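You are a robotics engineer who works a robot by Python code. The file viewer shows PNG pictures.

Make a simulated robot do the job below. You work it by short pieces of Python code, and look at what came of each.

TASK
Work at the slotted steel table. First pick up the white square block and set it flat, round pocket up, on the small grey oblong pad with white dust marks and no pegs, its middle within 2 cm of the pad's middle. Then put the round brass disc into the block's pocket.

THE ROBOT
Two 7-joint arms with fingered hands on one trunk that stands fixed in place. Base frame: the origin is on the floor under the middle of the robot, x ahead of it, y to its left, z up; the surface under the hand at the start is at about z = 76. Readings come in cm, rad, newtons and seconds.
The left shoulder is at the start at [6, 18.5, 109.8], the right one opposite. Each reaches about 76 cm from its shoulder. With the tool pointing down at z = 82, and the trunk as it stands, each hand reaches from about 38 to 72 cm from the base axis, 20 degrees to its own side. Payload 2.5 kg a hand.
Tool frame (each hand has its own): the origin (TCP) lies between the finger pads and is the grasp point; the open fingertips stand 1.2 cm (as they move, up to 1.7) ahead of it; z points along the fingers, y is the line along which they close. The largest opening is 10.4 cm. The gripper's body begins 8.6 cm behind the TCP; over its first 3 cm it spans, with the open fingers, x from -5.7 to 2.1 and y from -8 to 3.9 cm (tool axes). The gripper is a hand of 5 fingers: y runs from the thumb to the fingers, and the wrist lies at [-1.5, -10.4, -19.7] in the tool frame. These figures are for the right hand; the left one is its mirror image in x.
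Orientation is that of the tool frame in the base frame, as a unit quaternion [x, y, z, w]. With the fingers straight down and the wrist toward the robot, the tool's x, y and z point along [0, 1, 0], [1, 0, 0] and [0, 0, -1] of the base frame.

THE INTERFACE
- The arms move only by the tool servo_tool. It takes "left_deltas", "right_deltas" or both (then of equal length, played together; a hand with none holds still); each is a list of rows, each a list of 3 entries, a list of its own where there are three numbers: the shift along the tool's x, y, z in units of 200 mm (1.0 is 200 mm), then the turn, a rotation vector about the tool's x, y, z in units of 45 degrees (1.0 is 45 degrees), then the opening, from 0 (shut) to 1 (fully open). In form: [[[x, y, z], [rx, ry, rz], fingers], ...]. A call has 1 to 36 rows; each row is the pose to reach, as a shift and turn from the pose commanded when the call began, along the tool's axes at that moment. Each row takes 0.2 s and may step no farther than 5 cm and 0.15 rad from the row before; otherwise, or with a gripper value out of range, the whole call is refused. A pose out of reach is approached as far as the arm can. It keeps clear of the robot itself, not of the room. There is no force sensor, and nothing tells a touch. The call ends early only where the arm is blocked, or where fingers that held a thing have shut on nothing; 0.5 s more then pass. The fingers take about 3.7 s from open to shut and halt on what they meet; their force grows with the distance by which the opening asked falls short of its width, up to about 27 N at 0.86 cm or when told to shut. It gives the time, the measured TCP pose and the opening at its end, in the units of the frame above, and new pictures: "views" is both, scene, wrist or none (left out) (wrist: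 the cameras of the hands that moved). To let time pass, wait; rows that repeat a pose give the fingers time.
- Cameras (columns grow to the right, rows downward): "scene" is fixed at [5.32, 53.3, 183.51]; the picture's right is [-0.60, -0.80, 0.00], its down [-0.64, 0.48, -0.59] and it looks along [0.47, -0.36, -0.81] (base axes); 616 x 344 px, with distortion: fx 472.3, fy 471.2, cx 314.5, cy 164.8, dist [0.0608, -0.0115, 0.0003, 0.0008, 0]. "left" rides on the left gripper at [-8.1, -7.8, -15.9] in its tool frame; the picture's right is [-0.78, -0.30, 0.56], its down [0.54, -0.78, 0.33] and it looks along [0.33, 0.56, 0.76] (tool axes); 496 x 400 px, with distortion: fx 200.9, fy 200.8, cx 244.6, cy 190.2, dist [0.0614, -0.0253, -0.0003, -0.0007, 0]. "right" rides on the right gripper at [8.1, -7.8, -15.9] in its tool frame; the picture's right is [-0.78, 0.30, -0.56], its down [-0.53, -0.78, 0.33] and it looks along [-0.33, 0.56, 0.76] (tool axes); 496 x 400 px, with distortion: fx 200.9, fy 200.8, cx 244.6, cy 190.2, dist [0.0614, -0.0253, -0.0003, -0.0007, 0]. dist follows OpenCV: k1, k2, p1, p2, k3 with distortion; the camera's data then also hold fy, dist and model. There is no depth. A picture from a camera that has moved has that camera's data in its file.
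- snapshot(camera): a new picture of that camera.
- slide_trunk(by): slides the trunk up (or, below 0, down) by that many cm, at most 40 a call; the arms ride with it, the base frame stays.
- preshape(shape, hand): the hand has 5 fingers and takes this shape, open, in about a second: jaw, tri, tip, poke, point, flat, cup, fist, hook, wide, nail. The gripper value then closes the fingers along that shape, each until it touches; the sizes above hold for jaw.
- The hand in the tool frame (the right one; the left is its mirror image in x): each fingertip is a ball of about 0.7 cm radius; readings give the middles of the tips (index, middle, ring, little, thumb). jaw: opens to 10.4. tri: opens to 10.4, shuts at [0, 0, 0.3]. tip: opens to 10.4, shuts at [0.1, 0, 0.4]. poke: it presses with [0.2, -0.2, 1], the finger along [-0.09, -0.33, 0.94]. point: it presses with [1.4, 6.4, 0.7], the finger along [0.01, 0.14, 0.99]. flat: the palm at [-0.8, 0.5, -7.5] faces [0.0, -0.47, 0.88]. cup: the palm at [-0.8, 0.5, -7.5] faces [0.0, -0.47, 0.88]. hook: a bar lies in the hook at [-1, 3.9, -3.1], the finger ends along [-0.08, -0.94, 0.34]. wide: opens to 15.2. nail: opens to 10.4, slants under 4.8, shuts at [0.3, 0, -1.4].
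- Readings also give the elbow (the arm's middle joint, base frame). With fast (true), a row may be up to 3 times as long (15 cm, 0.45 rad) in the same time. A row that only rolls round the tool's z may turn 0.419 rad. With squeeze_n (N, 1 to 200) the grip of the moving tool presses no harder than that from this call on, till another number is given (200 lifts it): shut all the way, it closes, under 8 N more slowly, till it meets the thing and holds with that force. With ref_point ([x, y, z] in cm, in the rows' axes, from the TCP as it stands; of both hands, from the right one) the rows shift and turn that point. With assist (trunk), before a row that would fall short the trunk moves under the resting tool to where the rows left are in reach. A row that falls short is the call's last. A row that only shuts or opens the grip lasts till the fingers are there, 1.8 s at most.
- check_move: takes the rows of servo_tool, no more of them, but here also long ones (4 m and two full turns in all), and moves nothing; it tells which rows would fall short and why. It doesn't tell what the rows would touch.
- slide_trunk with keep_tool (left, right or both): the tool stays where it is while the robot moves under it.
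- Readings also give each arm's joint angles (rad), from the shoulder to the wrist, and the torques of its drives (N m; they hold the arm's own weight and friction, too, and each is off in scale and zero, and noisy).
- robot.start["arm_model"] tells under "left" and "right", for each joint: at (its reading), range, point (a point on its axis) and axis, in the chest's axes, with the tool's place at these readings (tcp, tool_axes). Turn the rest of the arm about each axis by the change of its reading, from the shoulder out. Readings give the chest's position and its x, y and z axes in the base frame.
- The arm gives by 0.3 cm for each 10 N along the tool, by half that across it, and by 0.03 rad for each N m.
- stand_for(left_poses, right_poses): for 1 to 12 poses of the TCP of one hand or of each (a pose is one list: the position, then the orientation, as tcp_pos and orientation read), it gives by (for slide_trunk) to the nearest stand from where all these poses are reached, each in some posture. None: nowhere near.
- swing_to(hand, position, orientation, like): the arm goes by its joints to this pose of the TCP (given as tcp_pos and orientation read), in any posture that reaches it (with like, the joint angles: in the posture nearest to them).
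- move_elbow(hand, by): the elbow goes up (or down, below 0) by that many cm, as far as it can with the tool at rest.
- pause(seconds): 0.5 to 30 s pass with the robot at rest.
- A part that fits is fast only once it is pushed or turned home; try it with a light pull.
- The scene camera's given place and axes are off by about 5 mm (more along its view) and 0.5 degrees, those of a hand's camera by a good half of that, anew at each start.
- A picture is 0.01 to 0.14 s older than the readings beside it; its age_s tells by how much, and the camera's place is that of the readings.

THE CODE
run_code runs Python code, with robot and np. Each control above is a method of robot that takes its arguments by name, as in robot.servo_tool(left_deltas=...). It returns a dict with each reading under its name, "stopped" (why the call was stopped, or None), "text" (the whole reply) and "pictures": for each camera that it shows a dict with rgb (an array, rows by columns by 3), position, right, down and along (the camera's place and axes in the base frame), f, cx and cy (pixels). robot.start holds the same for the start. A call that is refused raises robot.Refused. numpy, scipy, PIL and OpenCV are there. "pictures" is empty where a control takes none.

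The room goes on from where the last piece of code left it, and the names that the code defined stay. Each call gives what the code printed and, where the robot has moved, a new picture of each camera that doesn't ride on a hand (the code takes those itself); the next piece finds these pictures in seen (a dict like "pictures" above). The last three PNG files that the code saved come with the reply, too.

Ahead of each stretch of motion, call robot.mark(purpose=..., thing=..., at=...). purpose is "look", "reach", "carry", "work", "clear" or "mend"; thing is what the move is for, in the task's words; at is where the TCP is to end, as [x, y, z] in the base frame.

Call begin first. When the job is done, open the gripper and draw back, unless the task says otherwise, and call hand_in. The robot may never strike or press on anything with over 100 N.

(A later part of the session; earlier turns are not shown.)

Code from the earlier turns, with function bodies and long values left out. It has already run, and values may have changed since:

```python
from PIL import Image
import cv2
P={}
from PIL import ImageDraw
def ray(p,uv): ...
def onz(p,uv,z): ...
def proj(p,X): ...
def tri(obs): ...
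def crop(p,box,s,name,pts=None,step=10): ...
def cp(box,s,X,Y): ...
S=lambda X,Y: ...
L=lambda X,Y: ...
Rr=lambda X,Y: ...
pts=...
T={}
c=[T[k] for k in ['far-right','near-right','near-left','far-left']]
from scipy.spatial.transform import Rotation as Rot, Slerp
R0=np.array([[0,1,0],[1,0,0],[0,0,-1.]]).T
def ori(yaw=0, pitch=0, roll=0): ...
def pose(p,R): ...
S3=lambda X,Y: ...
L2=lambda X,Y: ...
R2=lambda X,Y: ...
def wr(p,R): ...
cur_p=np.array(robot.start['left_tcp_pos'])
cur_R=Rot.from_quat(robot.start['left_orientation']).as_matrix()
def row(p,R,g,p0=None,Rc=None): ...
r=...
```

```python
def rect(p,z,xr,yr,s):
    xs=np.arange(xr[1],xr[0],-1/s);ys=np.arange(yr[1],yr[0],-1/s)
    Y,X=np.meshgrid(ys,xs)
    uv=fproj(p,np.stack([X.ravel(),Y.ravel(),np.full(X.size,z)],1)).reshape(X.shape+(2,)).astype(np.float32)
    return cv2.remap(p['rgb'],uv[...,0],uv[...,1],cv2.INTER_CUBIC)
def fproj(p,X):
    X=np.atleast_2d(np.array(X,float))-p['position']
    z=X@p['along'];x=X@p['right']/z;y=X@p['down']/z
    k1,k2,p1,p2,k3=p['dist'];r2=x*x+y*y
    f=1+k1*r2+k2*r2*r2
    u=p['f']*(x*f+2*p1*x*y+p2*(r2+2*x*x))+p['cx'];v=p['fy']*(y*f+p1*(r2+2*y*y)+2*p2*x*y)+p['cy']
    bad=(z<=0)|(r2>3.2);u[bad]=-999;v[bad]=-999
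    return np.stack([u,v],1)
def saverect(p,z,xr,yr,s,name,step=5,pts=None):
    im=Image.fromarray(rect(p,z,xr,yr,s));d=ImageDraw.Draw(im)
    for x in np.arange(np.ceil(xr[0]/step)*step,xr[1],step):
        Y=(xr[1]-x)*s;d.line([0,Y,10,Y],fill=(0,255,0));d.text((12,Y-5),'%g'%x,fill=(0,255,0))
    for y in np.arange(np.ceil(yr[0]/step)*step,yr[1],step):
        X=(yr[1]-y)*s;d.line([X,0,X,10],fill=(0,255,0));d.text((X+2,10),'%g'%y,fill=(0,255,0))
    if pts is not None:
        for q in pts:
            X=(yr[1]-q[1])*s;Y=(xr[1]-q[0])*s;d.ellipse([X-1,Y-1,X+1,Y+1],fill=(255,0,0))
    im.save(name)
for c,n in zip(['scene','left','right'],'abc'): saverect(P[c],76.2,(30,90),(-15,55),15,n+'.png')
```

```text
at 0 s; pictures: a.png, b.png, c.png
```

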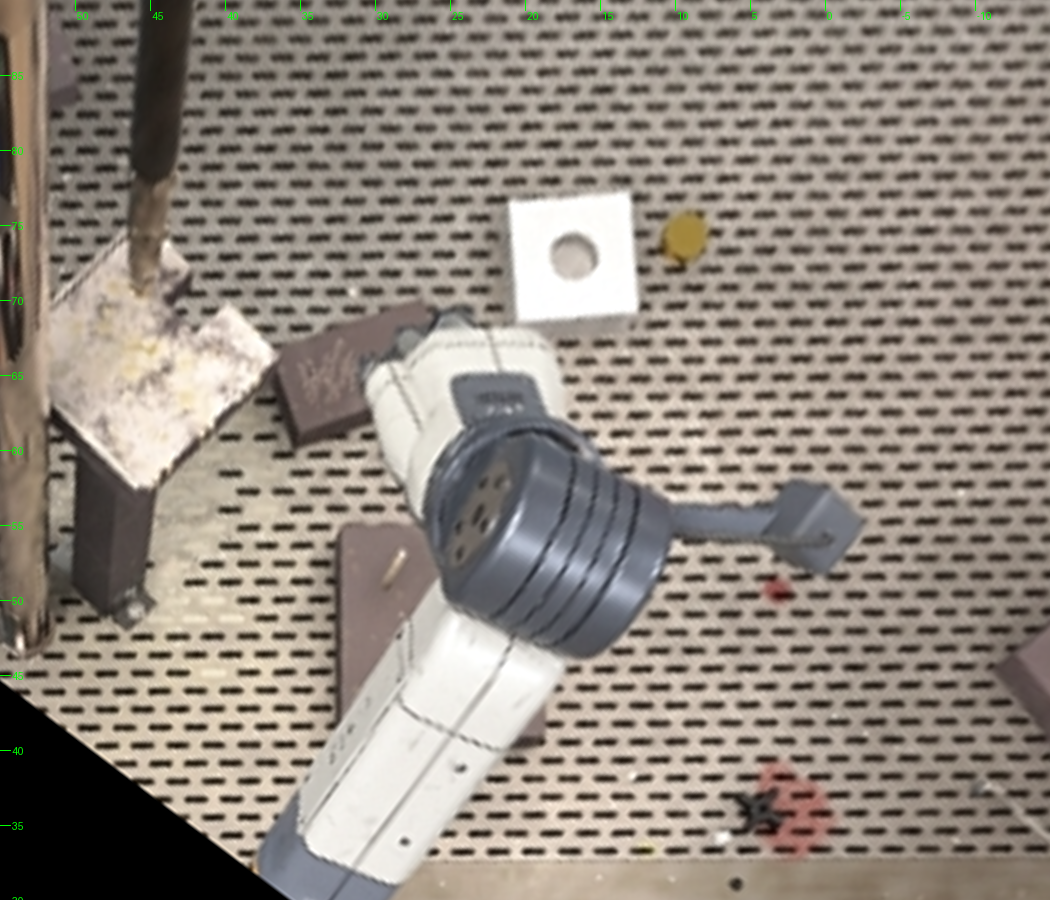

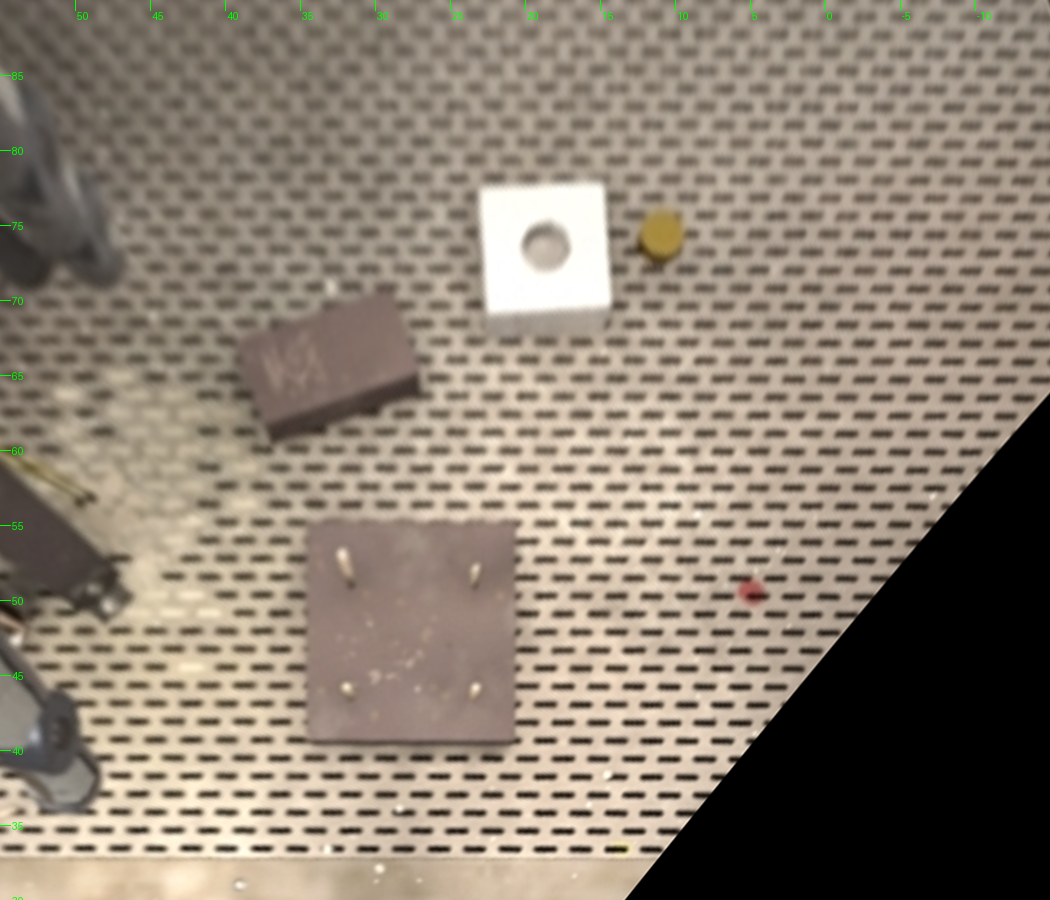

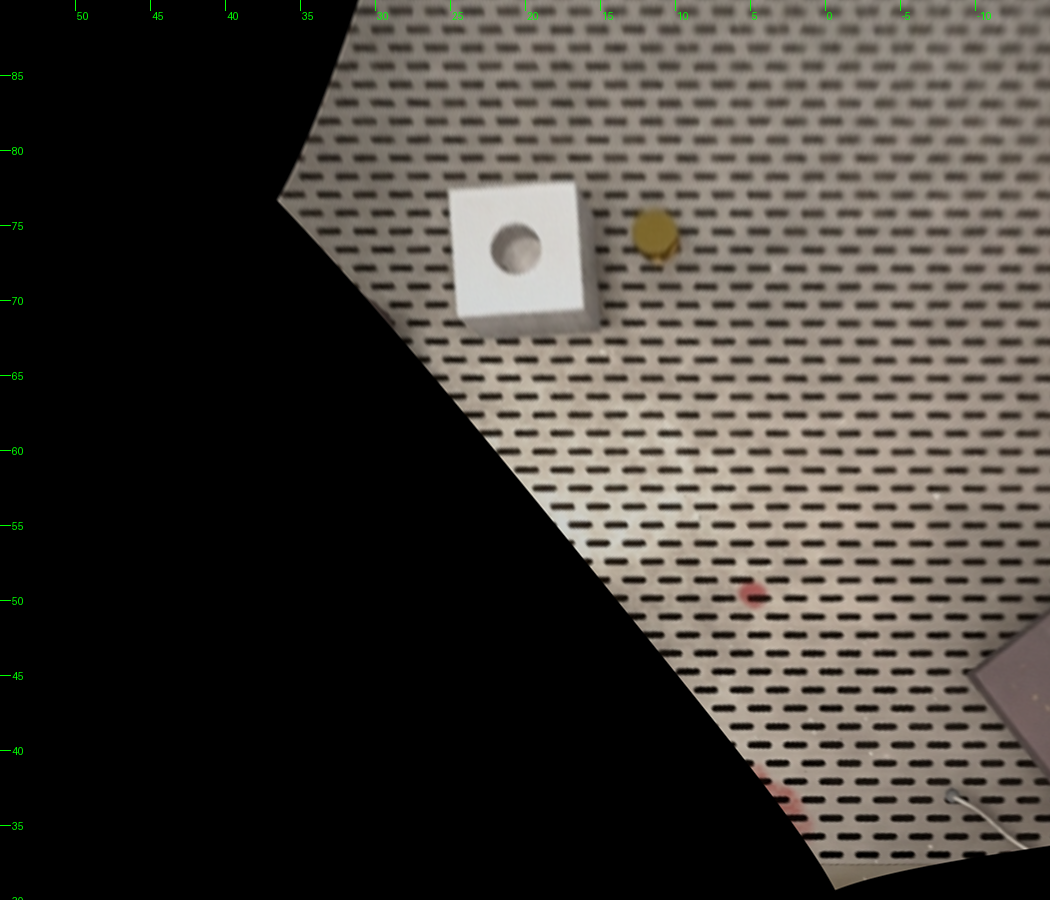

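```python
from scipy.optimize import least_squares
from scipy import ndimage as ndi
def slots(p,z,xr,yr,s=15,thr=0.8):
    g=rect(p,z,xr,yr,s).astype(np.float32).mean(2)
    w=int(2.4*s)|1;h=int(1.3*s)|1
    yy,xx=np.mgrid[:h,:w];xx=(xx-w//2)/s;yy=(yy-h//2)/s
    t=(np.hypot(np.maximum(abs(xx)-.58,0),yy)>.21).astype(np.float32);t=cv2.GaussianBlur(t,(0,0),.12*s)
    m=cv2.matchTemplate(g,t,cv2.TM_CCOEFF_NORMED)
    pk=np.argwhere((m==ndi.maximum_filter(m,s))&(m>thr));out=[]
    for i,j in pk:
        if not(0<i<m.shape[0]-1 and 0<j<m.shape[1]-1):continue
        if g[i:i+h,j:j+w].min()<=0.01: continue
        di=.5*(m[i-1,j]-m[i+1,j])/(m[i-1,j]-2*m[i,j]+m[i+1,j]);dj=.5*(m[i,j-1]-m[i,j+1])/(m[i,j-1]-2*m[i,j]+m[i,j+1])
        out.append([xr[1]-(i+di+h//2)/s,yr[1]-(j+dj+w//2)/s,z])
    out=np.array(out);return out,fproj(p,out)
def adj(p,e):
    M=np.stack([p['right'],p['down'],p['along']],1);U,_,V=np.linalg.svd(M);M=U@V
    q=dict(p);M2=M@Rot.from_rotvec(e[3:]).as_matrix()
    q['position']=p['position']+M@e[:3];q['right'],q['down'],q['along']=M2.T;return q
def latt(ij,G):
    x0,y0,z,a,b,psi=G;u=ij[:,0]*a;v=ij[:,1]*b
    return np.stack([x0+u*np.cos(psi)-v*np.sin(psi),y0+u*np.sin(psi)+v*np.cos(psi),np.full(len(ij),z)],1)
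def index(W,G):
    x0,y0,z,a,b,psi=G;dx=W[:,0]-x0;dy=W[:,1]-y0
    u=(dx*np.cos(psi)+dy*np.sin(psi))/a;v=(-dx*np.sin(psi)+dy*np.cos(psi))/b
    i=np.round(u);j=2*np.round((v-i%2)/2)+i%2
    return np.stack([i,j],1)
def back(p,uv,z):
    K=np.array([[p['f'],0,p['cx']],[0,p['fy'],p['cy']],[0,0,1]])
    n=cv2.undistortPointsIter(np.array(uv,float).reshape(-1,1,2),K,np.array(p['dist']),None,None,(3,50,1e-9))[:,0]
    d=n[:,:1]*p['right']+n[:,1:]*p['down']+p['along']
    return p['position']+d*((z-p['position'][2])/d[:,2:])
OBS={}
for c,anc in dict(scene=(50.5,3.0),left=(50.3,4.7),right=(50.2,4.65)).items():
    W,uv=slots(P[c],76.2,(32,85),(-15,50))
    k=np.argmin(np.hypot(W[:,0]-anc[0],W[:,1]-anc[1]));G=[W[k,0],W[k,1],76.2,1.21,1.21,0]
    e=np.zeros(6)
    for rad in (5,8,12,18,25,35,60):
        Wc=back(adj(P[c],e),uv,76.2);ij=index(Wc,G)
        ok=(np.hypot(Wc[:,0]-G[0],Wc[:,1]-G[1])<rad)&(np.linalg.norm(Wc-latt(ij,G),axis=1)<.3)
        f=lambda e:np.r_[(fproj(adj(P[c],e),latt(ij[ok],G))-uv[ok]).ravel()/.3,e[:3]/1,e[3:]/.02]
        e=least_squares(f,e,loss='soft_l1').x
    print(c,W[k],len(W),ok.sum(),e[:3],np.degrees(e[3:]),np.std(f(e))*.3)
    OBS[c]=(ij[ok],uv[ok])
def f(x):
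    G=x[:6];r=[]
    for n,c in enumerate(OBS):
        e=x[6+6*n:12+6*n];s=1 if c=='scene' else .55
        r+=[(fproj(adj(P[c],e),latt(OBS[c][0],G))-OBS[c][1]).ravel()/.3,e[:3]/(np.array([.4,.4,.7])*s),e[3:]/(.007*s)]
    return np.concatenate(r)
sol=least_squares(f,np.r_[50.2,4.7,76.2,1.21,1.21,0,np.zeros(18)]);x=sol.x;G=x[:6]
sd=np.sqrt(np.diag(np.linalg.inv(sol.jac.T@sol.jac)))
print(list(np.round(G,4)),list(np.round(sd[:6],4)))
E={c:x[6+6*n:12+6*n] for n,c in enumerate(OBS)}
for c in E: print(c,E[c][:3],np.degrees(E[c][3:]))
P0=dict(P);PA={c:adj(P[c],E[c]) for c in E}
idc={id(P[c]):c for c in P}
for k,v in pts.items():
    T[k],e=tri([(PA[idc[id(p)]],uv) for p,uv in v]);print(k,T[k],e)
```

```text
scene [50.33  2.84 76.2 ] 710 631 [-3.01 -1.81 -1.28] [-0.77  1.23 -0.02] 0.2482797808524876
left [50.27  4.59 76.2 ] 759 549 [-2.07 -0.1   0.27] [-0.36  1.63  0.19] 0.3329838845559891
right [50.14  4.49 76.2 ] 529 448 [ 0.95 -0.22  0.59] [-0.24 -1.67 -0.18] 0.5369601430435806
[np.float64(50.1163), np.float64(4.3327), np.float64(76.425), np.float64(1.2058), np.float64(1.1798), np.float64(-0.0011)] [np.float64(0.2286), np.float64(0.1799), np.float64(0.4483), np.float64(0.0088), np.float64(0.0086), np.float64(0.0024)]
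scene [ 0.28 -0.18 -0.12] [-0.4  -0.55  0.64]
left [-0.05 -0.01 -0.19] [-0.03  0.17 -0.08]
right [-0.12 -0.03  0.25] [-0.11 -0.04 -0.  ]
far-right [75.44 15.23 78.85] [0.06, 0.09, 0.03]
near-right [67.57 14.72 78.89] [0.05, 0.04, 0.01]
near-left [67.13 22.54 78.78] [0.03, 0.05, 0.06]
far-left [74.96 23.07 78.84] [0.02, 0.03, 0.02]
pocket [71.21 18.88 78.96] [0.04, 0.05, 0.03]
disc [73.55 10.96 77.22] [0.05, 0.06, 0.02]
bot nr [67.56 14.6  77.03] [0.08, 0.08]
pad nl [60.41 36.52 78.23] [0.17, 0.17]
pad fl [64.95 38.33 79.18] [0.02, 0.02]
pad fr [69.02 28.53 78.29] [0.01, 0.01]
peg [68.19 21.15 39.78] [1.4, 1.4]
at 0 s; pictures: none, as the robot has not moved
```

```python
for it in range(2):
    for c in OBS:
        W,uv=slots(PA[c],G[2],(32,88),(-20,50))
        ij=index(W,G);ok=np.linalg.norm(W-latt(ij,G),axis=1)<.22
        OBS[c]=(ij[ok],uv[ok]);print(c,len(W),ok.sum())
    sol=least_squares(f,x,loss='soft_l1');x=sol.x;G=x[:6]
    E={c:x[6+6*n:12+6*n] for n,c in enumerate(OBS)};PA={c:adj(P[c],E[c]) for c in E}
print([round(float(v),4) for v in G],np.std(f(x))*.3)
for c in E: print(c,E[c][:3],np.degrees(E[c][3:]))
def triA(v): return tri([(PA[idc[id(p)]],uv) for p,uv in v])
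for k,v in pts.items():
    T[k],e=triA(v);print(k,T[k],e)
print('fan hub',triA([S3(1416,342),R2(632,735)]))
print('fan corner',triA([S3(1340,375),R2(512,650)]))
print('box corner',triA([S3(1255,550),R2(297,586)]))
for c,n in zip(['scene','left'],'ab'): saverect(PA[c],78.2,(55,80),(7,43),30,n+'.png',step=2)
crop(P['left'],(80,150,290,270),5,'c.png')
```

```text
scene 850 846
left 829 828
right 637 637
scene 851 846
left 831 830
right 637 637
[50.1326, 4.3164, 76.3833, 1.2065, 1.1803, -0.0013] 0.11107386091920923
scene [ 0.33 -0.21 -0.14] [-0.41 -0.57  0.66]
left [-0.04 -0.02 -0.17] [-0.03  0.18 -0.07]
right [-0.14 -0.02  0.26] [-0.12  0.02  0.01]
far-right [75.48 15.21 78.81] [0.06, 0.09, 0.04]
near-right [67.6  14.7  78.85] [0.04, 0.04, 0.01]
near-left [67.16 22.53 78.74] [0.03, 0.06, 0.06]
far-left [75.   23.06 78.8 ] [0.02, 0.03, 0.03]
pocket [71.24 18.87 78.91] [0.04, 0.05, 0.03]
disc [73.58 10.94 77.17] [0.06, 0.06, 0.02]
bot nr [67.6  14.58 76.99] [0.07, 0.07]
pad nl [60.44 36.51 78.19] [0.17, 0.17]
pad fl [64.98 38.33 79.14] [0.02, 0.02]
pad fr [69.06 28.52 78.24] [0.01, 0.01]
peg [68.25 21.14 39.65] [1.41, 1.41]
fan hub (array([ 44.31, -21.71,  98.92]), [0.04, 0.04])
fan corner (array([ 45.45, -14.22,  99.09]), [0.17, 0.17])
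box corner (array([45.13, -9.  , 79.95]), [0.2, 0.2])
at 0 s; pictures: a.png, b.png, c.png
```

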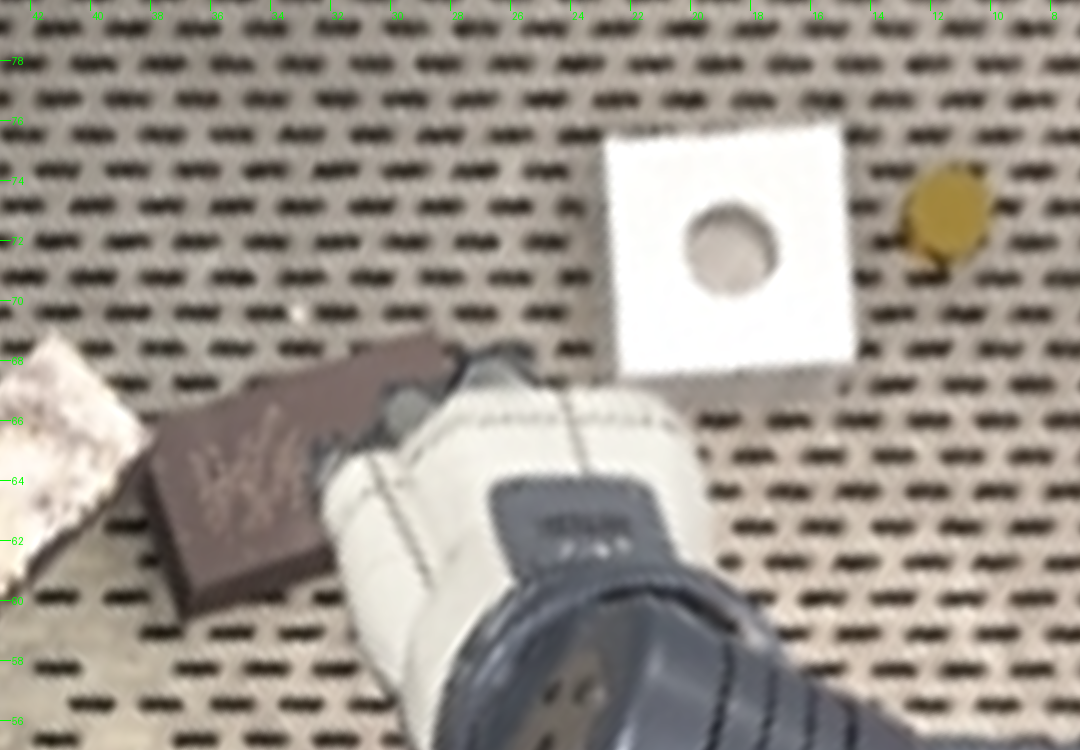

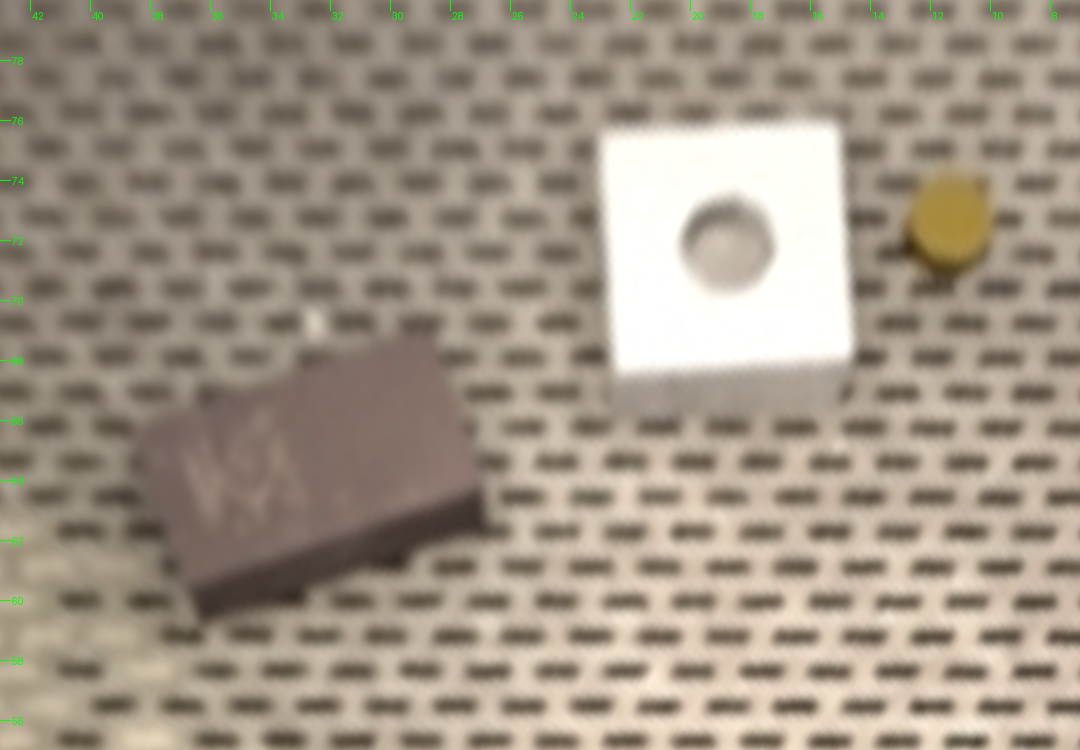

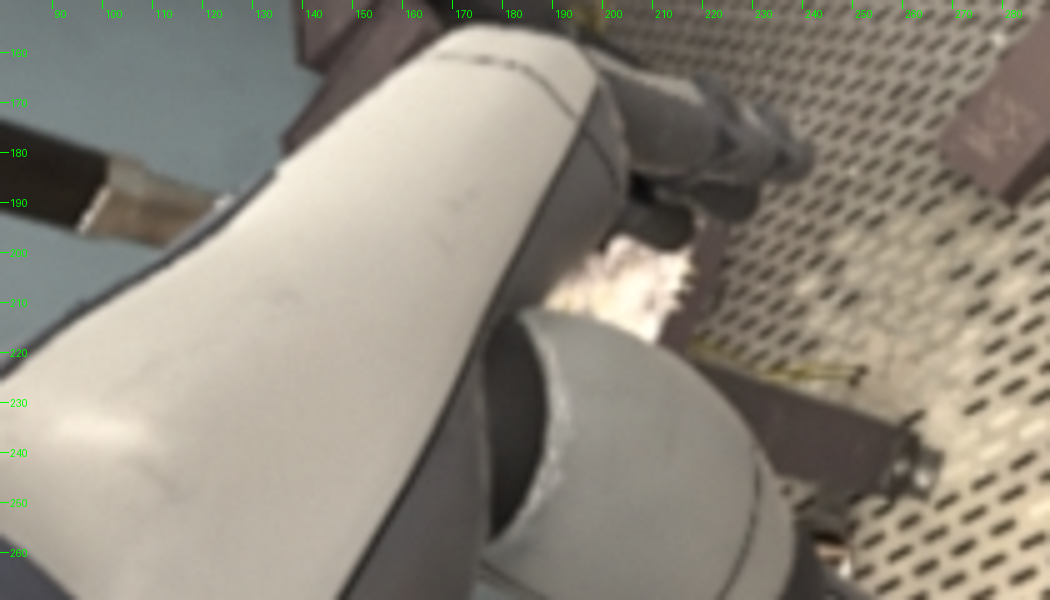

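```python
SA=lambda X,Y:(PA['scene'],(X/3-.5,Y/3-.5))
print('plate corner',tri([SA(673,684),(PA['left'],(218,199))]))
print('nozzle',tri([SA(520,642),(PA['left'],(99,188))]))
for uv in [(1285,420),(1450,432),(1520,470),(1525,300),(1310,300)]: print('box top',onz(*SA(*uv),96))
for uv in [(1338,385),(1490,410),(1497,305)]: print('fan top',onz(*SA(*uv),99))
for z in (60,70,76): print('panel',onz(PA['left'],(336,328),z),onz(PA['left'],(287,390),z),onz(PA['left'],(203,372),z))
AM=robot.start['arm_model']
def fk(side,q,cz):
    m=AM[side];R=np.eye(3);t=np.zeros(3);ps=[]
    for i in range(7):
        p=np.array(m['point'][i]);a=np.array(m['axis'][i]);a/=np.linalg.norm(a)
        ps.append(R@p+t+[0,0,cz])
        Ri=Rot.from_rotvec(a*(q[i]-m['at'][i])).as_matrix()
        t=t+R@(p-Ri@p);R=R@Ri
    return R@np.array(m['tcp'])+t+[0,0,cz],R@np.array(m['tool_axes']).T,ps
def ik(side,p,Rt,q0,cz):
    q0=np.array(q0);rg=np.array(AM[side]['range'])
    def g(q):
        a,b,_=fk(side,q,cz);return np.r_[a-p,20*Rot.from_matrix(b.T@Rt).as_rotvec(),.05*(q-q0)]
    s=least_squares(g,np.clip(q0,rg[:,0]+1e-3,rg[:,1]-1e-3),bounds=(rg[:,0],rg[:,1]));return s.x,np.linalg.norm(s.fun[:6])
q=np.array(robot.start['right_joint angles']);pr,Rr0,_=fk('right',q,109.9)
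for d in (3,6,9,12):
    q,e=ik('right',pr,Rr0,q,109.9-d);print(d,q,round(e,3),fk('right',q,109.9-d)[2][3])
```

```text
plate corner (array([ 51.88,  41.35, 101.37]), [0.44, 0.44])
nozzle (array([ 52.18,  48.45, 115.3 ]), [0.27, 0.27])
box top [ 46.32 -10.11  96.  ]
box top [ 37.66 -19.26  96.  ]
box top [ 31.97 -20.54  96.  ]
box top [ 43.39 -34.84  96.  ]
box top [ 54.32 -21.01  96.  ]
fan top [ 44.91 -13.65  99.  ]
fan top [ 36.17 -20.78  99.  ]
fan top [ 43.08 -29.69  99.  ]
panel [27.64 44.22 60.  ] [18.95 63.29 60.  ] [28.07 91.73 60.  ]
panel [28.42 41.42 70.  ] [21.08 57.55 70.  ] [28.79 81.6  70.  ]
panel [28.89 39.74 76.  ] [22.35 54.1  76.  ] [29.22 75.52 76.  ]
3 [ 1.57  0.58 -1.13  1.68 -2.09  1.67 -2.18] 0.0 [ 29.63 -31.69 107.7 ]
6 [ 1.63  0.55 -1.1   1.62 -2.06  1.72 -2.22] 0.0 [ 29.88 -31.02 106.33]
9 [ 1.7   0.51 -1.08  1.55 -2.02  1.76 -2.26] 0.0 [ 30.05 -30.23 105.03]
12 [ 1.77  0.48 -1.07  1.47 -2.    1.8  -2.3 ] 0.0 [ 30.11 -29.31 103.82]
at 0 s; pictures: none, as the robot has not moved
```

```python
last=robot.start
def state(r=None):
    r=r or last
    return np.array(r['left_tcp_pos']),Rot.from_quat(r['left_orientation']).as_matrix()
def show(r):
    for k in ['stopped','time','left_tcp_pos','left_orientation','left_grip_width','left_fingertips','left_joint angles','left_joint torques','left_elbow','right_tcp_pos','right_elbow','chest position']: print(k,r.get(k))
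    p,R=state(r);print('tips base',(np.array(r['left_fingertips'])@R.T+p).round(2).tolist())
def plan(wps,g0,g1=None,v=3.0,w=0.09,base=None,nmin=2):
    # wps: Bezier control points after the start, last is the goal (p,R)
    p0,Rc=base or state();g1=g0 if g1 is None else g1
    C=[p0]+[np.array(a,float) for a in wps[:-1]];Rg=wps[-1]
    def bez(t):
        q=list(C)
        while len(q)>1:q=[(1-t)*a+t*b for a,b in zip(q,q[1:])]
        return q[0]
    ts=np.linspace(0,1,200);B=np.array([bez(t) for t in ts]);s=np.r_[0,np.cumsum(np.linalg.norm(np.diff(B,axis=0),axis=1))]
    rv=Rot.from_matrix(Rc.T@Rg).as_rotvec()
    n=int(max(nmin,np.ceil(s[-1]/v),np.ceil(np.linalg.norm(rv)/w)));rows=[];ps=[]
    for k in range(1,n+1):
        u=k/n;u=u*u*(3-2*u);p=bez(np.interp(u*s[-1],s,ts));R=Rc@Rot.from_rotvec(rv*u).as_matrix()
        rows.append(row(p,R,g0+(g1-g0)*k/n,p0,Rc));ps.append((p,R))
    return rows,ps
rows,ps=plan([(69.8,18.4,96.5),ori(3.6,6,0)],1)
print(len(rows),robot.check_move(left_deltas=rows)['text'])
robot.mark(purpose='reach',thing='white square block',at=[70.8,18.4,78.0])
last=robot.servo_tool(left_deltas=rows,views='wrist');show(last)
V=[(last,last['pictures']['left'])]
Image.fromarray(V[-1][1]['rgb']).resize((992,800),Image.LANCZOS).save('a.png')
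if last['stopped'] is None:
    last=robot.slide_trunk(by=-12,keep_tool='right');show(last)
    r=robot.snapshot(camera='left');V.append((last,r['pictures']['left']));print(r['text'])
    Image.fromarray(V[-1][1]['rgb']).resize((992,800),Image.LANCZOS).save('b.png')
```

```text
12 every row is in reach
left fingertips at the last pose, as now bent (base frame): [[75.7, 18.3, 96.9], [75.7, 20.0, 96.8], [75.6, 21.7, 97.2], [75.0, 23.1, 99.1], [64.0, 18.1, 95.7]]
stopped None
time 2.8
left_tcp_pos [69.89, 18.45, 96.62]
left_orientation [0.684, 0.728, 0.038, 0.036]
left_grip_width 10.35
left_fingertips [[-0.6, 5.78, 0.24], [1.14, 5.89, 0.42], [2.79, 5.98, 0.07], [4.36, 5.68, -1.87], [-0.04, -5.88, 0.24]]
left_joint angles [1.471, 0.253, -0.84, 0.642, 0.696, -1.166, 0.319]
left_joint torques [17.09, 0.52, 2.33, 3.34, -0.3, 0.8, 0.03]
left_elbow [32.41, 23.91, 108.16]
right_tcp_pos [52.1, -9.98, 99.03]
right_elbow [29.28, -32.25, 108.85]
chest position [-0.05, -0.04, 109.46]
tips base [[75.69, 18.21, 96.99], [75.71, 19.96, 96.82], [75.66, 21.61, 97.17], [75.06, 23.14, 99.07], [64.08, 18.05, 95.77]]
stopped None
time 5.2
left_tcp_pos [69.82, 18.43, 84.46]
left_orientation [0.684, 0.727, 0.039, 0.038]
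left_grip_width 10.35
left_fingertips [[-0.6, 5.78, 0.24], [1.14, 5.89, 0.42], [2.79, 5.98, 0.07], [4.36, 5.68, -1.87], [-0.04, -5.88, 0.24]]
left_joint angles [1.454, 0.255, -0.824, 0.656, 0.679, -1.164, 0.323]
left_joint torques [17.8, 0.26, 2.05, 2.72, -0.24, 0.72, -0.05]
left_elbow [32.66, 23.73, 96.03]
right_tcp_pos [52.08, -9.97, 99.08]
right_elbow [30.22, -29.24, 103.76]
chest position [-0.06, -0.09, 97.89]
tips base [[75.62, 18.18, 84.85], [75.64, 19.93, 84.68], [75.59, 21.58, 85.04], [74.99, 23.12, 86.93], [64.01, 18.03, 83.58]]
taken
at 5 s; pictures: scene, a.png, b.png
```

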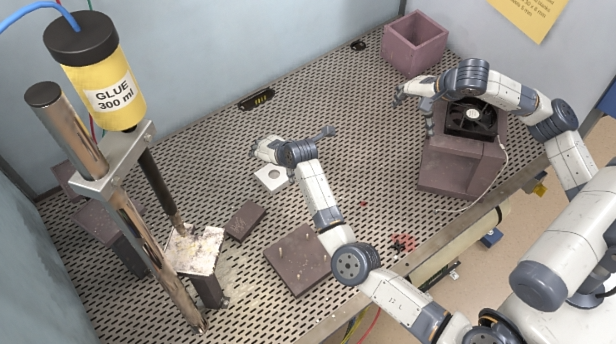

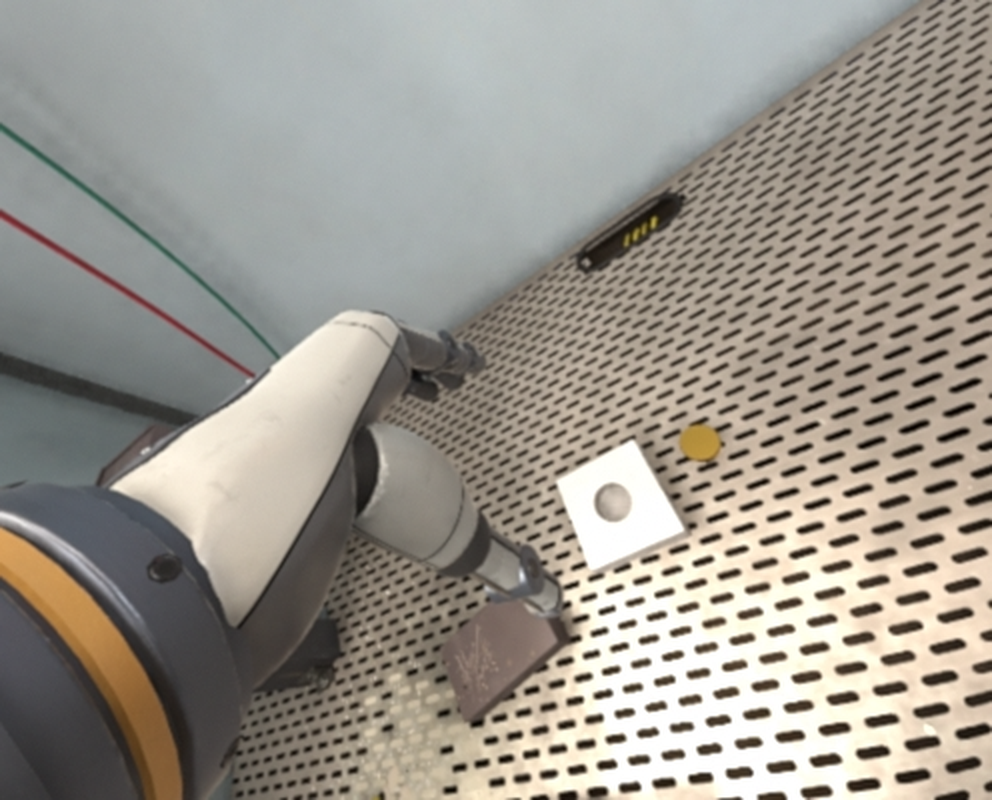

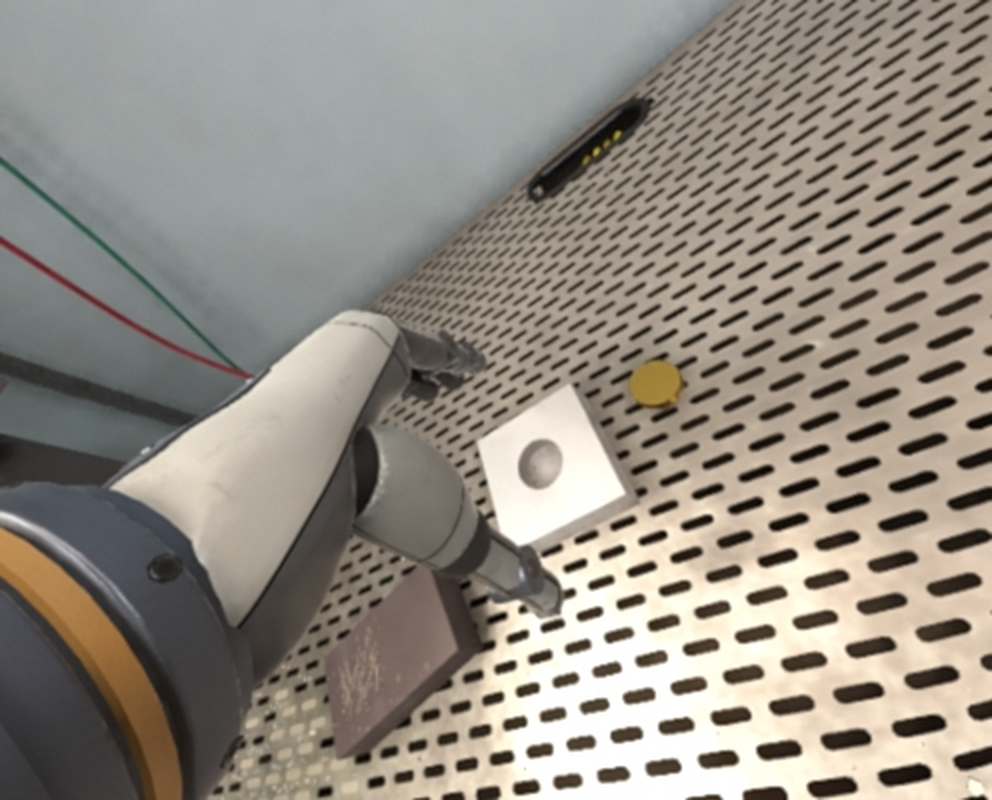

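```python
VW=[dict(cam=c,p=P0[c],ij=OBS[c][0],uv=OBS[c][1]) for c in OBS]
def match(p,cam,xr=(45,88),yr=(-10,45),ctr=None):
    e=E[cam].copy()
    for it in range(2):
        pa=adj(p,e);W,uv=slots(pa,G[2],xr,yr)
        ij=index(W,G);d=W-latt(ij,G);md=np.median(d,0);ok=np.linalg.norm(d-md,axis=1)<(.3 if it==0 else .15)
        if it==0: print('first offset',md,len(W))
        e=least_squares(lambda e:(fproj(adj(p,e),latt(ij[ok],G))-uv[ok]).ravel()/.2,e,loss='soft_l1').x
    return dict(cam=cam,p=p,ij=ij[ok],uv=uv[ok],pa=adj(p,e),e=e)
def bundle():
    global G,E
    cams=['scene','left','right'];n=len(VW)
    def ev(x,k): return x[6+6*cams.index(VW[k]['cam']):][:6]+x[24+6*k:30+6*k]
    def f(x):
        r=[]
        for i,c in enumerate(cams):
            e=x[6+6*i:12+6*i];s=1 if c=='scene' else .55
            r+=[e[:3]/(np.array([.4,.4,.7])*s),e[3:]/(.008*s)]
        for k,v in enumerate(VW):
            d=x[24+6*k:30+6*k]
            r+=[(fproj(adj(v['p'],ev(x,k)),latt(v['ij'],x[:6]))-v['uv']).ravel()/.3,d[:3]/.06,d[3:]/.002]
        return np.concatenate(r)
    s=least_squares(f,np.r_[G,E['scene'],E['left'],E['right'],np.zeros(6*n)],loss='soft_l1',x_scale='jac');x=s.x
    G=x[:6];E={c:x[6+6*i:12+6*i] for i,c in enumerate(cams)}
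    sd=np.sqrt(np.diag(np.linalg.inv(s.jac.T@s.jac)))
    print('G',[round(float(v),4) for v in G],sd[:3]);print('left mount',E['left'][:3],np.degrees(E['left'][3:]),sd[12:15])
    for k,v in enumerate(VW):
        v['pa']=adj(v['p'],ev(x,k));print(k,v['cam'],len(v['ij']),x[24+6*k:27+6*k],np.degrees(x[27+6*k:30+6*k]))
for r,p in V: VW.append(match(p,'left'))
VW.append(match(seen['scene'],'scene'))
bundle()
saverect(VW[3]['pa'],78.8,(56,78),(7,41),30,'a.png',step=2)
saverect(VW[4]['pa'],78.8,(56,78),(7,41),30,'b.png',step=2)
crop(VW[4]['p'],(230,170,350,285),8,'c.png')
```

```text
first offset [ 0.09 -0.09  0.  ] 385
first offset [-0.07 -0.05  0.  ] 291
first offset [-0.  0.  0.] 467
G [50.2908, 4.225, 75.948, 1.2128, 1.1866, -0.002] [0.21 0.17 0.28]
left mount [-0.03 -0.08  0.01] [-0.08  0.23 -0.03] [0.18 0.17 0.26]
0 scene 846 [ 0. -0. -0.] [-0.01 -0.01  0.01]
1 left 830 [0.03 0.07 0.02] [ 0.06 -0.03 -0.01]
2 right 637 [-0.01  0.    0.01] [-0.02  0.    0.01]
3 left 384 [-0.02 -0.01  0.03] [-0.04  0.08  0.02]
4 left 278 [-0.01 -0.06 -0.08] [-0.03 -0.   -0.02]
5 scene 455 [ 0. -0. -0.] [-0.01 -0.01  0.01]
at 5 s; pictures: a.png, b.png, c.png
```

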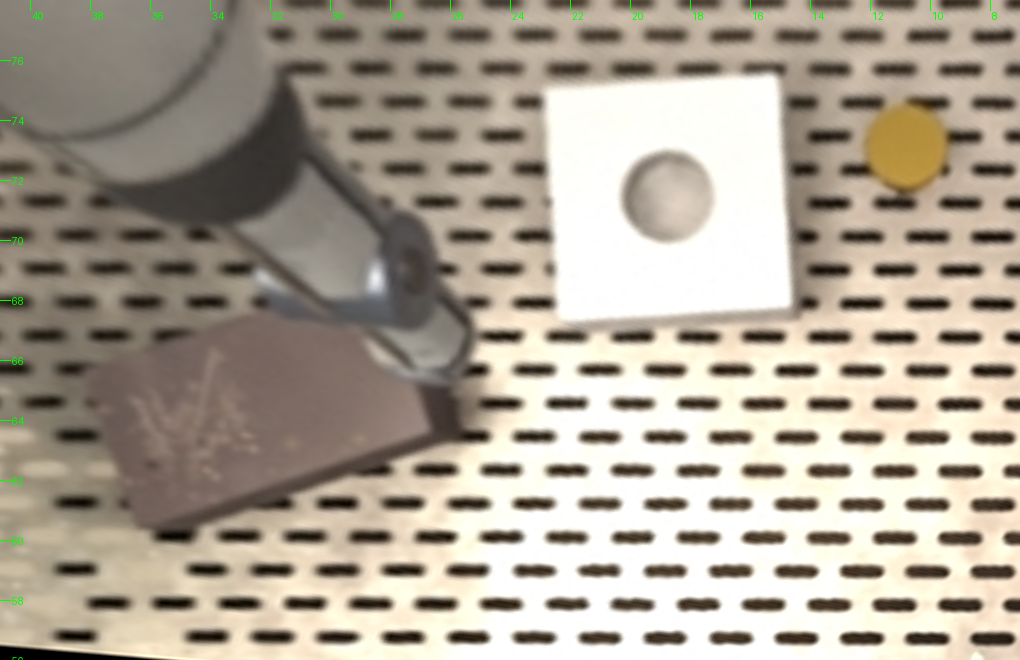

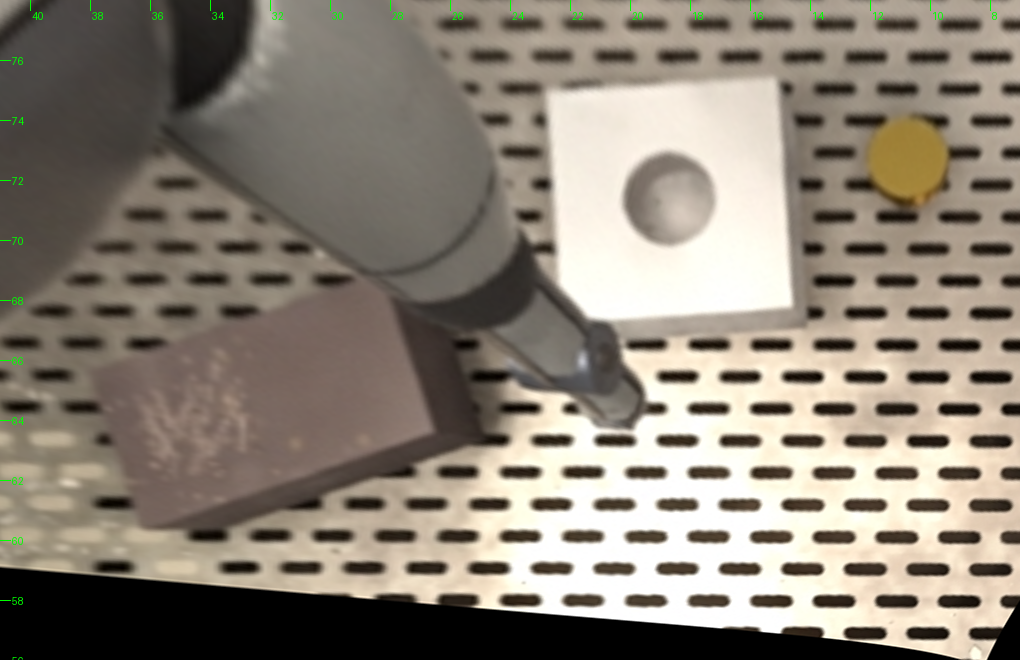

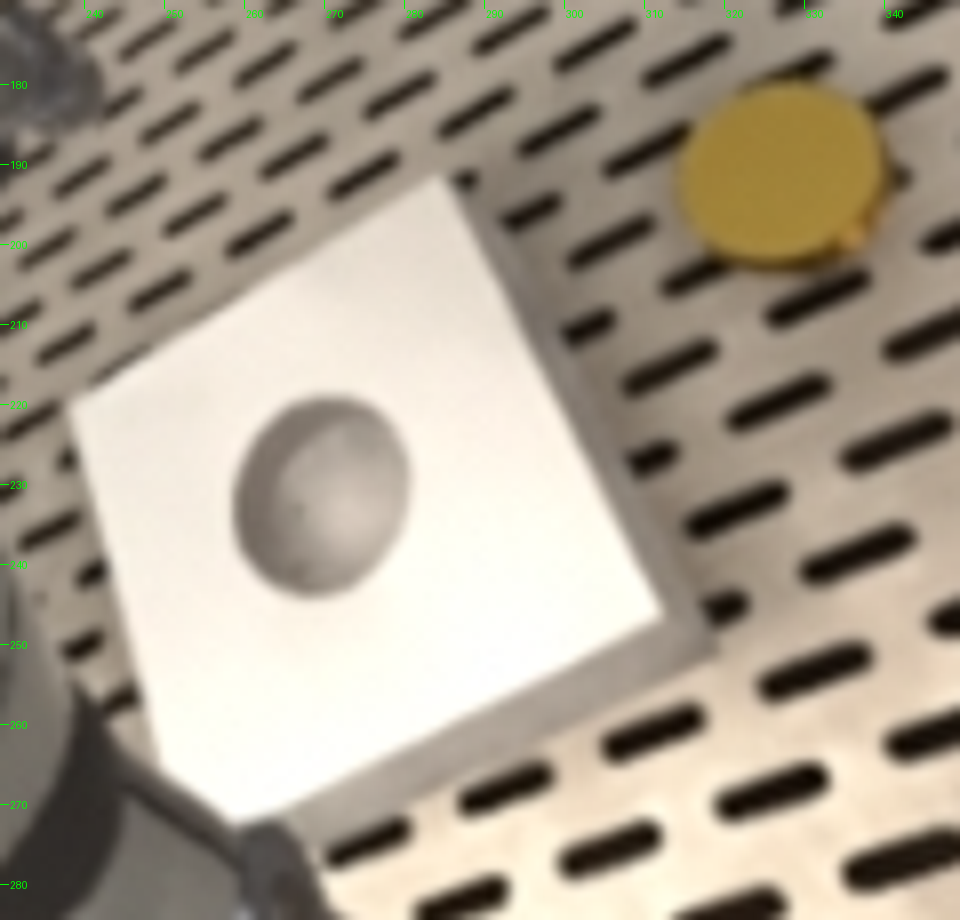

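```python
for k,c in enumerate(['scene','left','right']): PA[c]=VW[k]['pa']
def fromrect(k,X,Y): 
    p=VW[k]['pa'];return (p,tuple(fproj(p,[78-Y/30,41-X/30,78.8])[0]))
ex={'far-right':[fromrect(3,778,73),fromrect(4,777,77)],'near-right':[fromrect(3,795,307),fromrect(4,793,307)],'near-left':[fromrect(3,559,321)],'far-left':[fromrect(3,544,88),fromrect(4,547,92)],'pocket':[fromrect(3,668,196),fromrect(4,669.5,198.5)],'disc':[fromrect(3,907,146),fromrect(4,908,157)],'bot nr':[fromrect(4,808,326)]}
for k in ex:
    T[k],e=tri([(PA[idc[id(p)]],uv) for p,uv in pts[k]]+ex[k]);print(k,T[k],e)
print('bottom corner on table',onz(*fromrect(4,808,326),G[2]))
LA=lambda X,Y:(PA['left'],L(X,Y)[1])
pc=[tri([fromrect(3,142,529),fromrect(4,142,528),LA(224,930)]),tri([fromrect(3,83,371),fromrect(4,90,372),LA(108,845)]),tri([fromrect(3,432,430),fromrect(4,436,430),LA(458,672)])]
print(pc,(pc[1][0]+pc[2][0])/2)
saverect(VW[5]['pa'],77.9,(56,78),(20,44),36,'a.png',step=2)
```

```text
far-right [75.75 15.16 78.4 ] [0.08, 0.08, 0.04, 0.03, 0.05]
near-right [67.87 14.63 78.41] [0.05, 0.05, 0.02, 0.08, 0.03]
near-left [67.4  22.53 78.34] [0.03, 0.05, 0.07, 0.02]
far-left [75.27 23.04 78.38] [0.03, 0.02, 0.05, 0.02, 0.05]
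pocket [71.55 18.83 78.46] [0.03, 0.05, 0.05, 0.03, 0.01]
disc [73.91 10.85 76.71] [0.04, 0.07, 0.05, 0.02, 0.04]
bot nr [67.82 14.53 76.58] [0.08, 0.07, 0.02]
bottom corner on table [67.99 14.66 75.95]
[(array([60.37, 36.39, 78.66]), [0.01, 0.04, 0.04]), (array([65.66, 38.61, 78.29]), [0.07, 0.07, 0.13]), (array([63.73, 26.95, 78.14]), [0.01, 0.04, 0.03])] [64.69 32.78 78.22]
at 5 s; pictures: a.png
```

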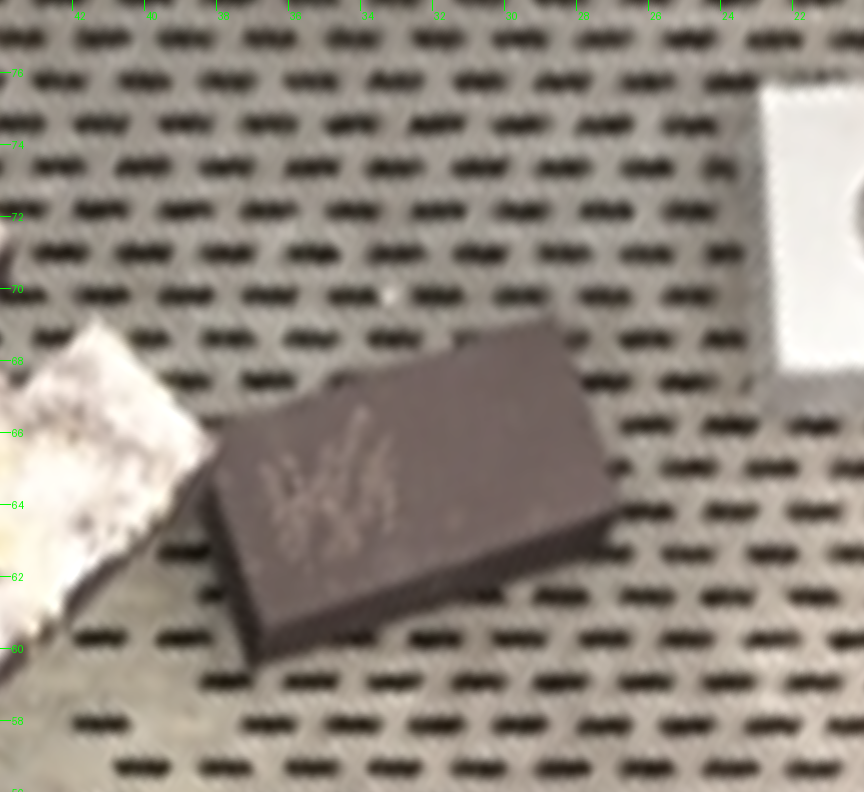

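```python
tg=(70.95,18.45,77.68)
rows,ps=plan([(70.9,18.45,82.5),(70.95,18.45,81),tg,ori(3.5,6,0)],1,v=1.1)
c=robot.check_move(left_deltas=rows)['text'];print(len(rows),c)
if c.startswith('every'):
    robot.mark(purpose='reach',thing='white square block',at=list(tg))
    last=robot.servo_tool(left_deltas=rows,views='wrist');show(last)
    v=match(last['pictures']['left'],'left');VW.append(v)
    p,R=state();tips=np.array(last['left_fingertips'])@R.T+p
    crop(v['p'],(170,130,370,330),5,'a.png',pts=list(fproj(v['pa'],[T[k] for k in ex]))+list(fproj(v['pa'],tips)),step=20)
```

```text
7 every row is in reach
left fingertips at the last pose, as now bent (base frame): [[76.7, 18.3, 78.1], [76.7, 20.0, 78.0], [76.7, 21.7, 78.4], [76.1, 23.2, 80.2], [65.1, 18.2, 76.9]]
stopped None
time 7.0
left_tcp_pos [70.94, 18.56, 77.82]
left_orientation [0.684, 0.728, 0.037, 0.033]
left_grip_width 10.35
left_fingertips [[-0.6, 5.78, 0.24], [1.14, 5.89, 0.42], [2.79, 5.98, 0.07], [4.36, 5.68, -1.87], [-0.04, -5.88, 0.24]]
left_joint angles [1.388, 0.183, -0.82, 0.468, 0.66, -0.977, 0.271]
left_joint torques [17.46, 0.48, 1.59, 3.31, -0.18, 0.71, 0.01]
left_elbow [32.77, 21.96, 94.08]
right_tcp_pos [52.09, -9.97, 99.04]
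right_elbow [30.22, -29.24, 103.76]
chest position [-0.06, -0.09, 97.89]
tips base [[76.74, 18.32, 78.15], [76.76, 20.07, 77.99], [76.71, 21.71, 78.35], [76.12, 23.25, 80.25], [65.13, 18.16, 77.0]]
first offset [-0.09 -0.09  0.  ] 187
at 7 s; pictures: scene, a.png
```

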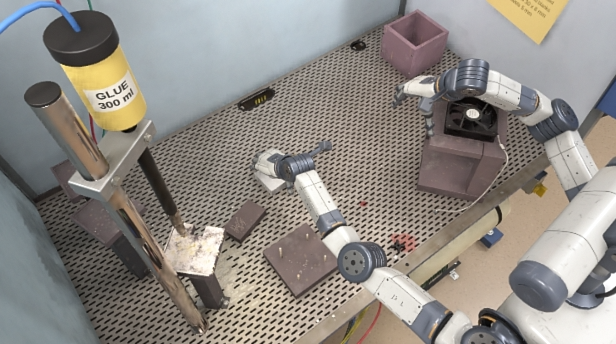

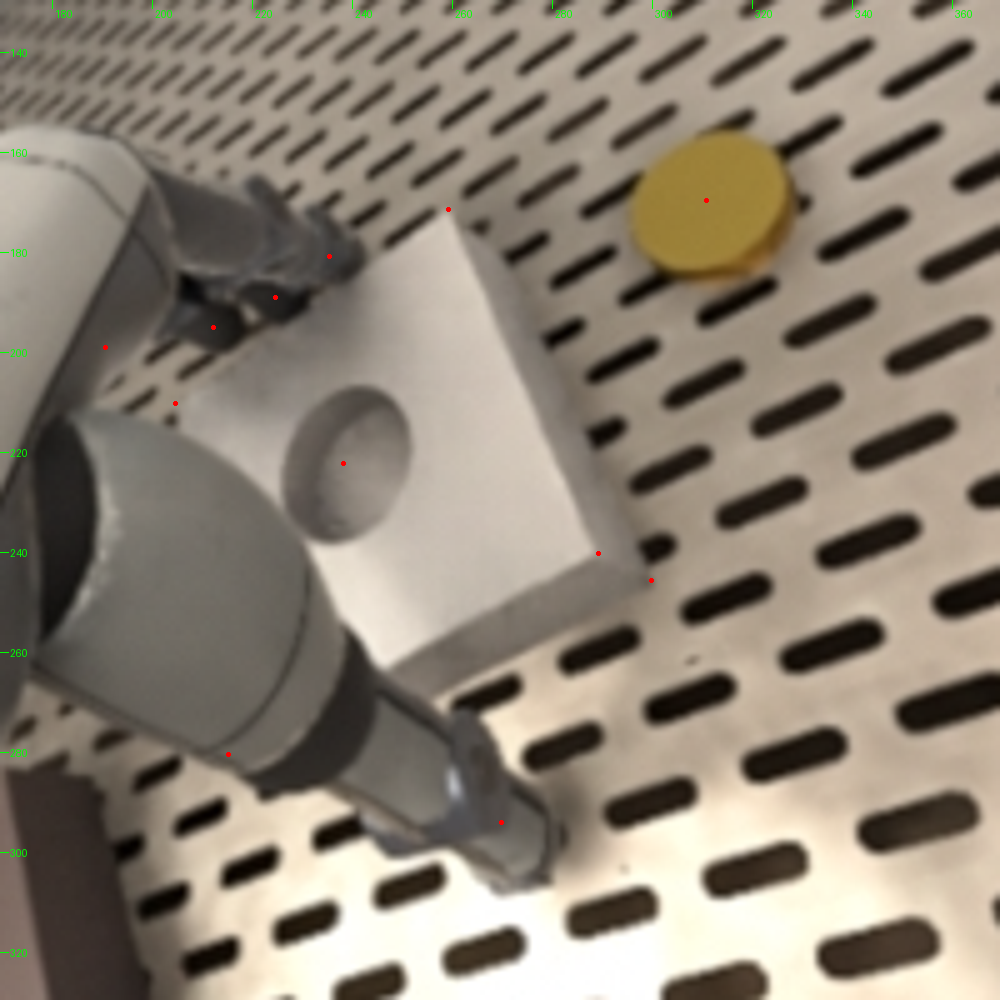

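```python
print('pad bottom',tri([fromrect(3,463,438),fromrect(4,484,440),LA(483,700)]))
def circ(c,r,z,n=40): a=np.linspace(0,2*np.pi,n,endpoint=False);return np.stack([c[0]+r*np.cos(a),c[1]+r*np.sin(a),np.full(n,z)],1)
crop(v['p'],(285,145,340,195),18,'a.png',pts=list(fproj(v['pa'],circ(T['disc'],1.45,76.71)))+list(fproj(v['pa'],circ(T['disc'],1.45,75.95))))
cs=[T[k] for k in ['far-right','near-right','near-left','far-left']]
ln=[np.r_[(a+(b-a)*t)[:2],75.95] for a,b in zip(cs,cs[1:]) for t in np.linspace(0,1,10)]
crop(P0['right'],(20,30,150,125),8,'b.png',pts=list(fproj(PA['right'],ln))+list(fproj(PA['right'],circ(T['disc'],1.45,75.95,20))))
crop(v['p'],(215,160,325,280),8,'c.png',pts=list(fproj(v['pa'],ln)))
```

```text
pad bottom (array([63.64, 26.82, 76.17]), [0.04, 0.04, 0.03])
at 7 s; pictures: a.png, b.png, c.png
```

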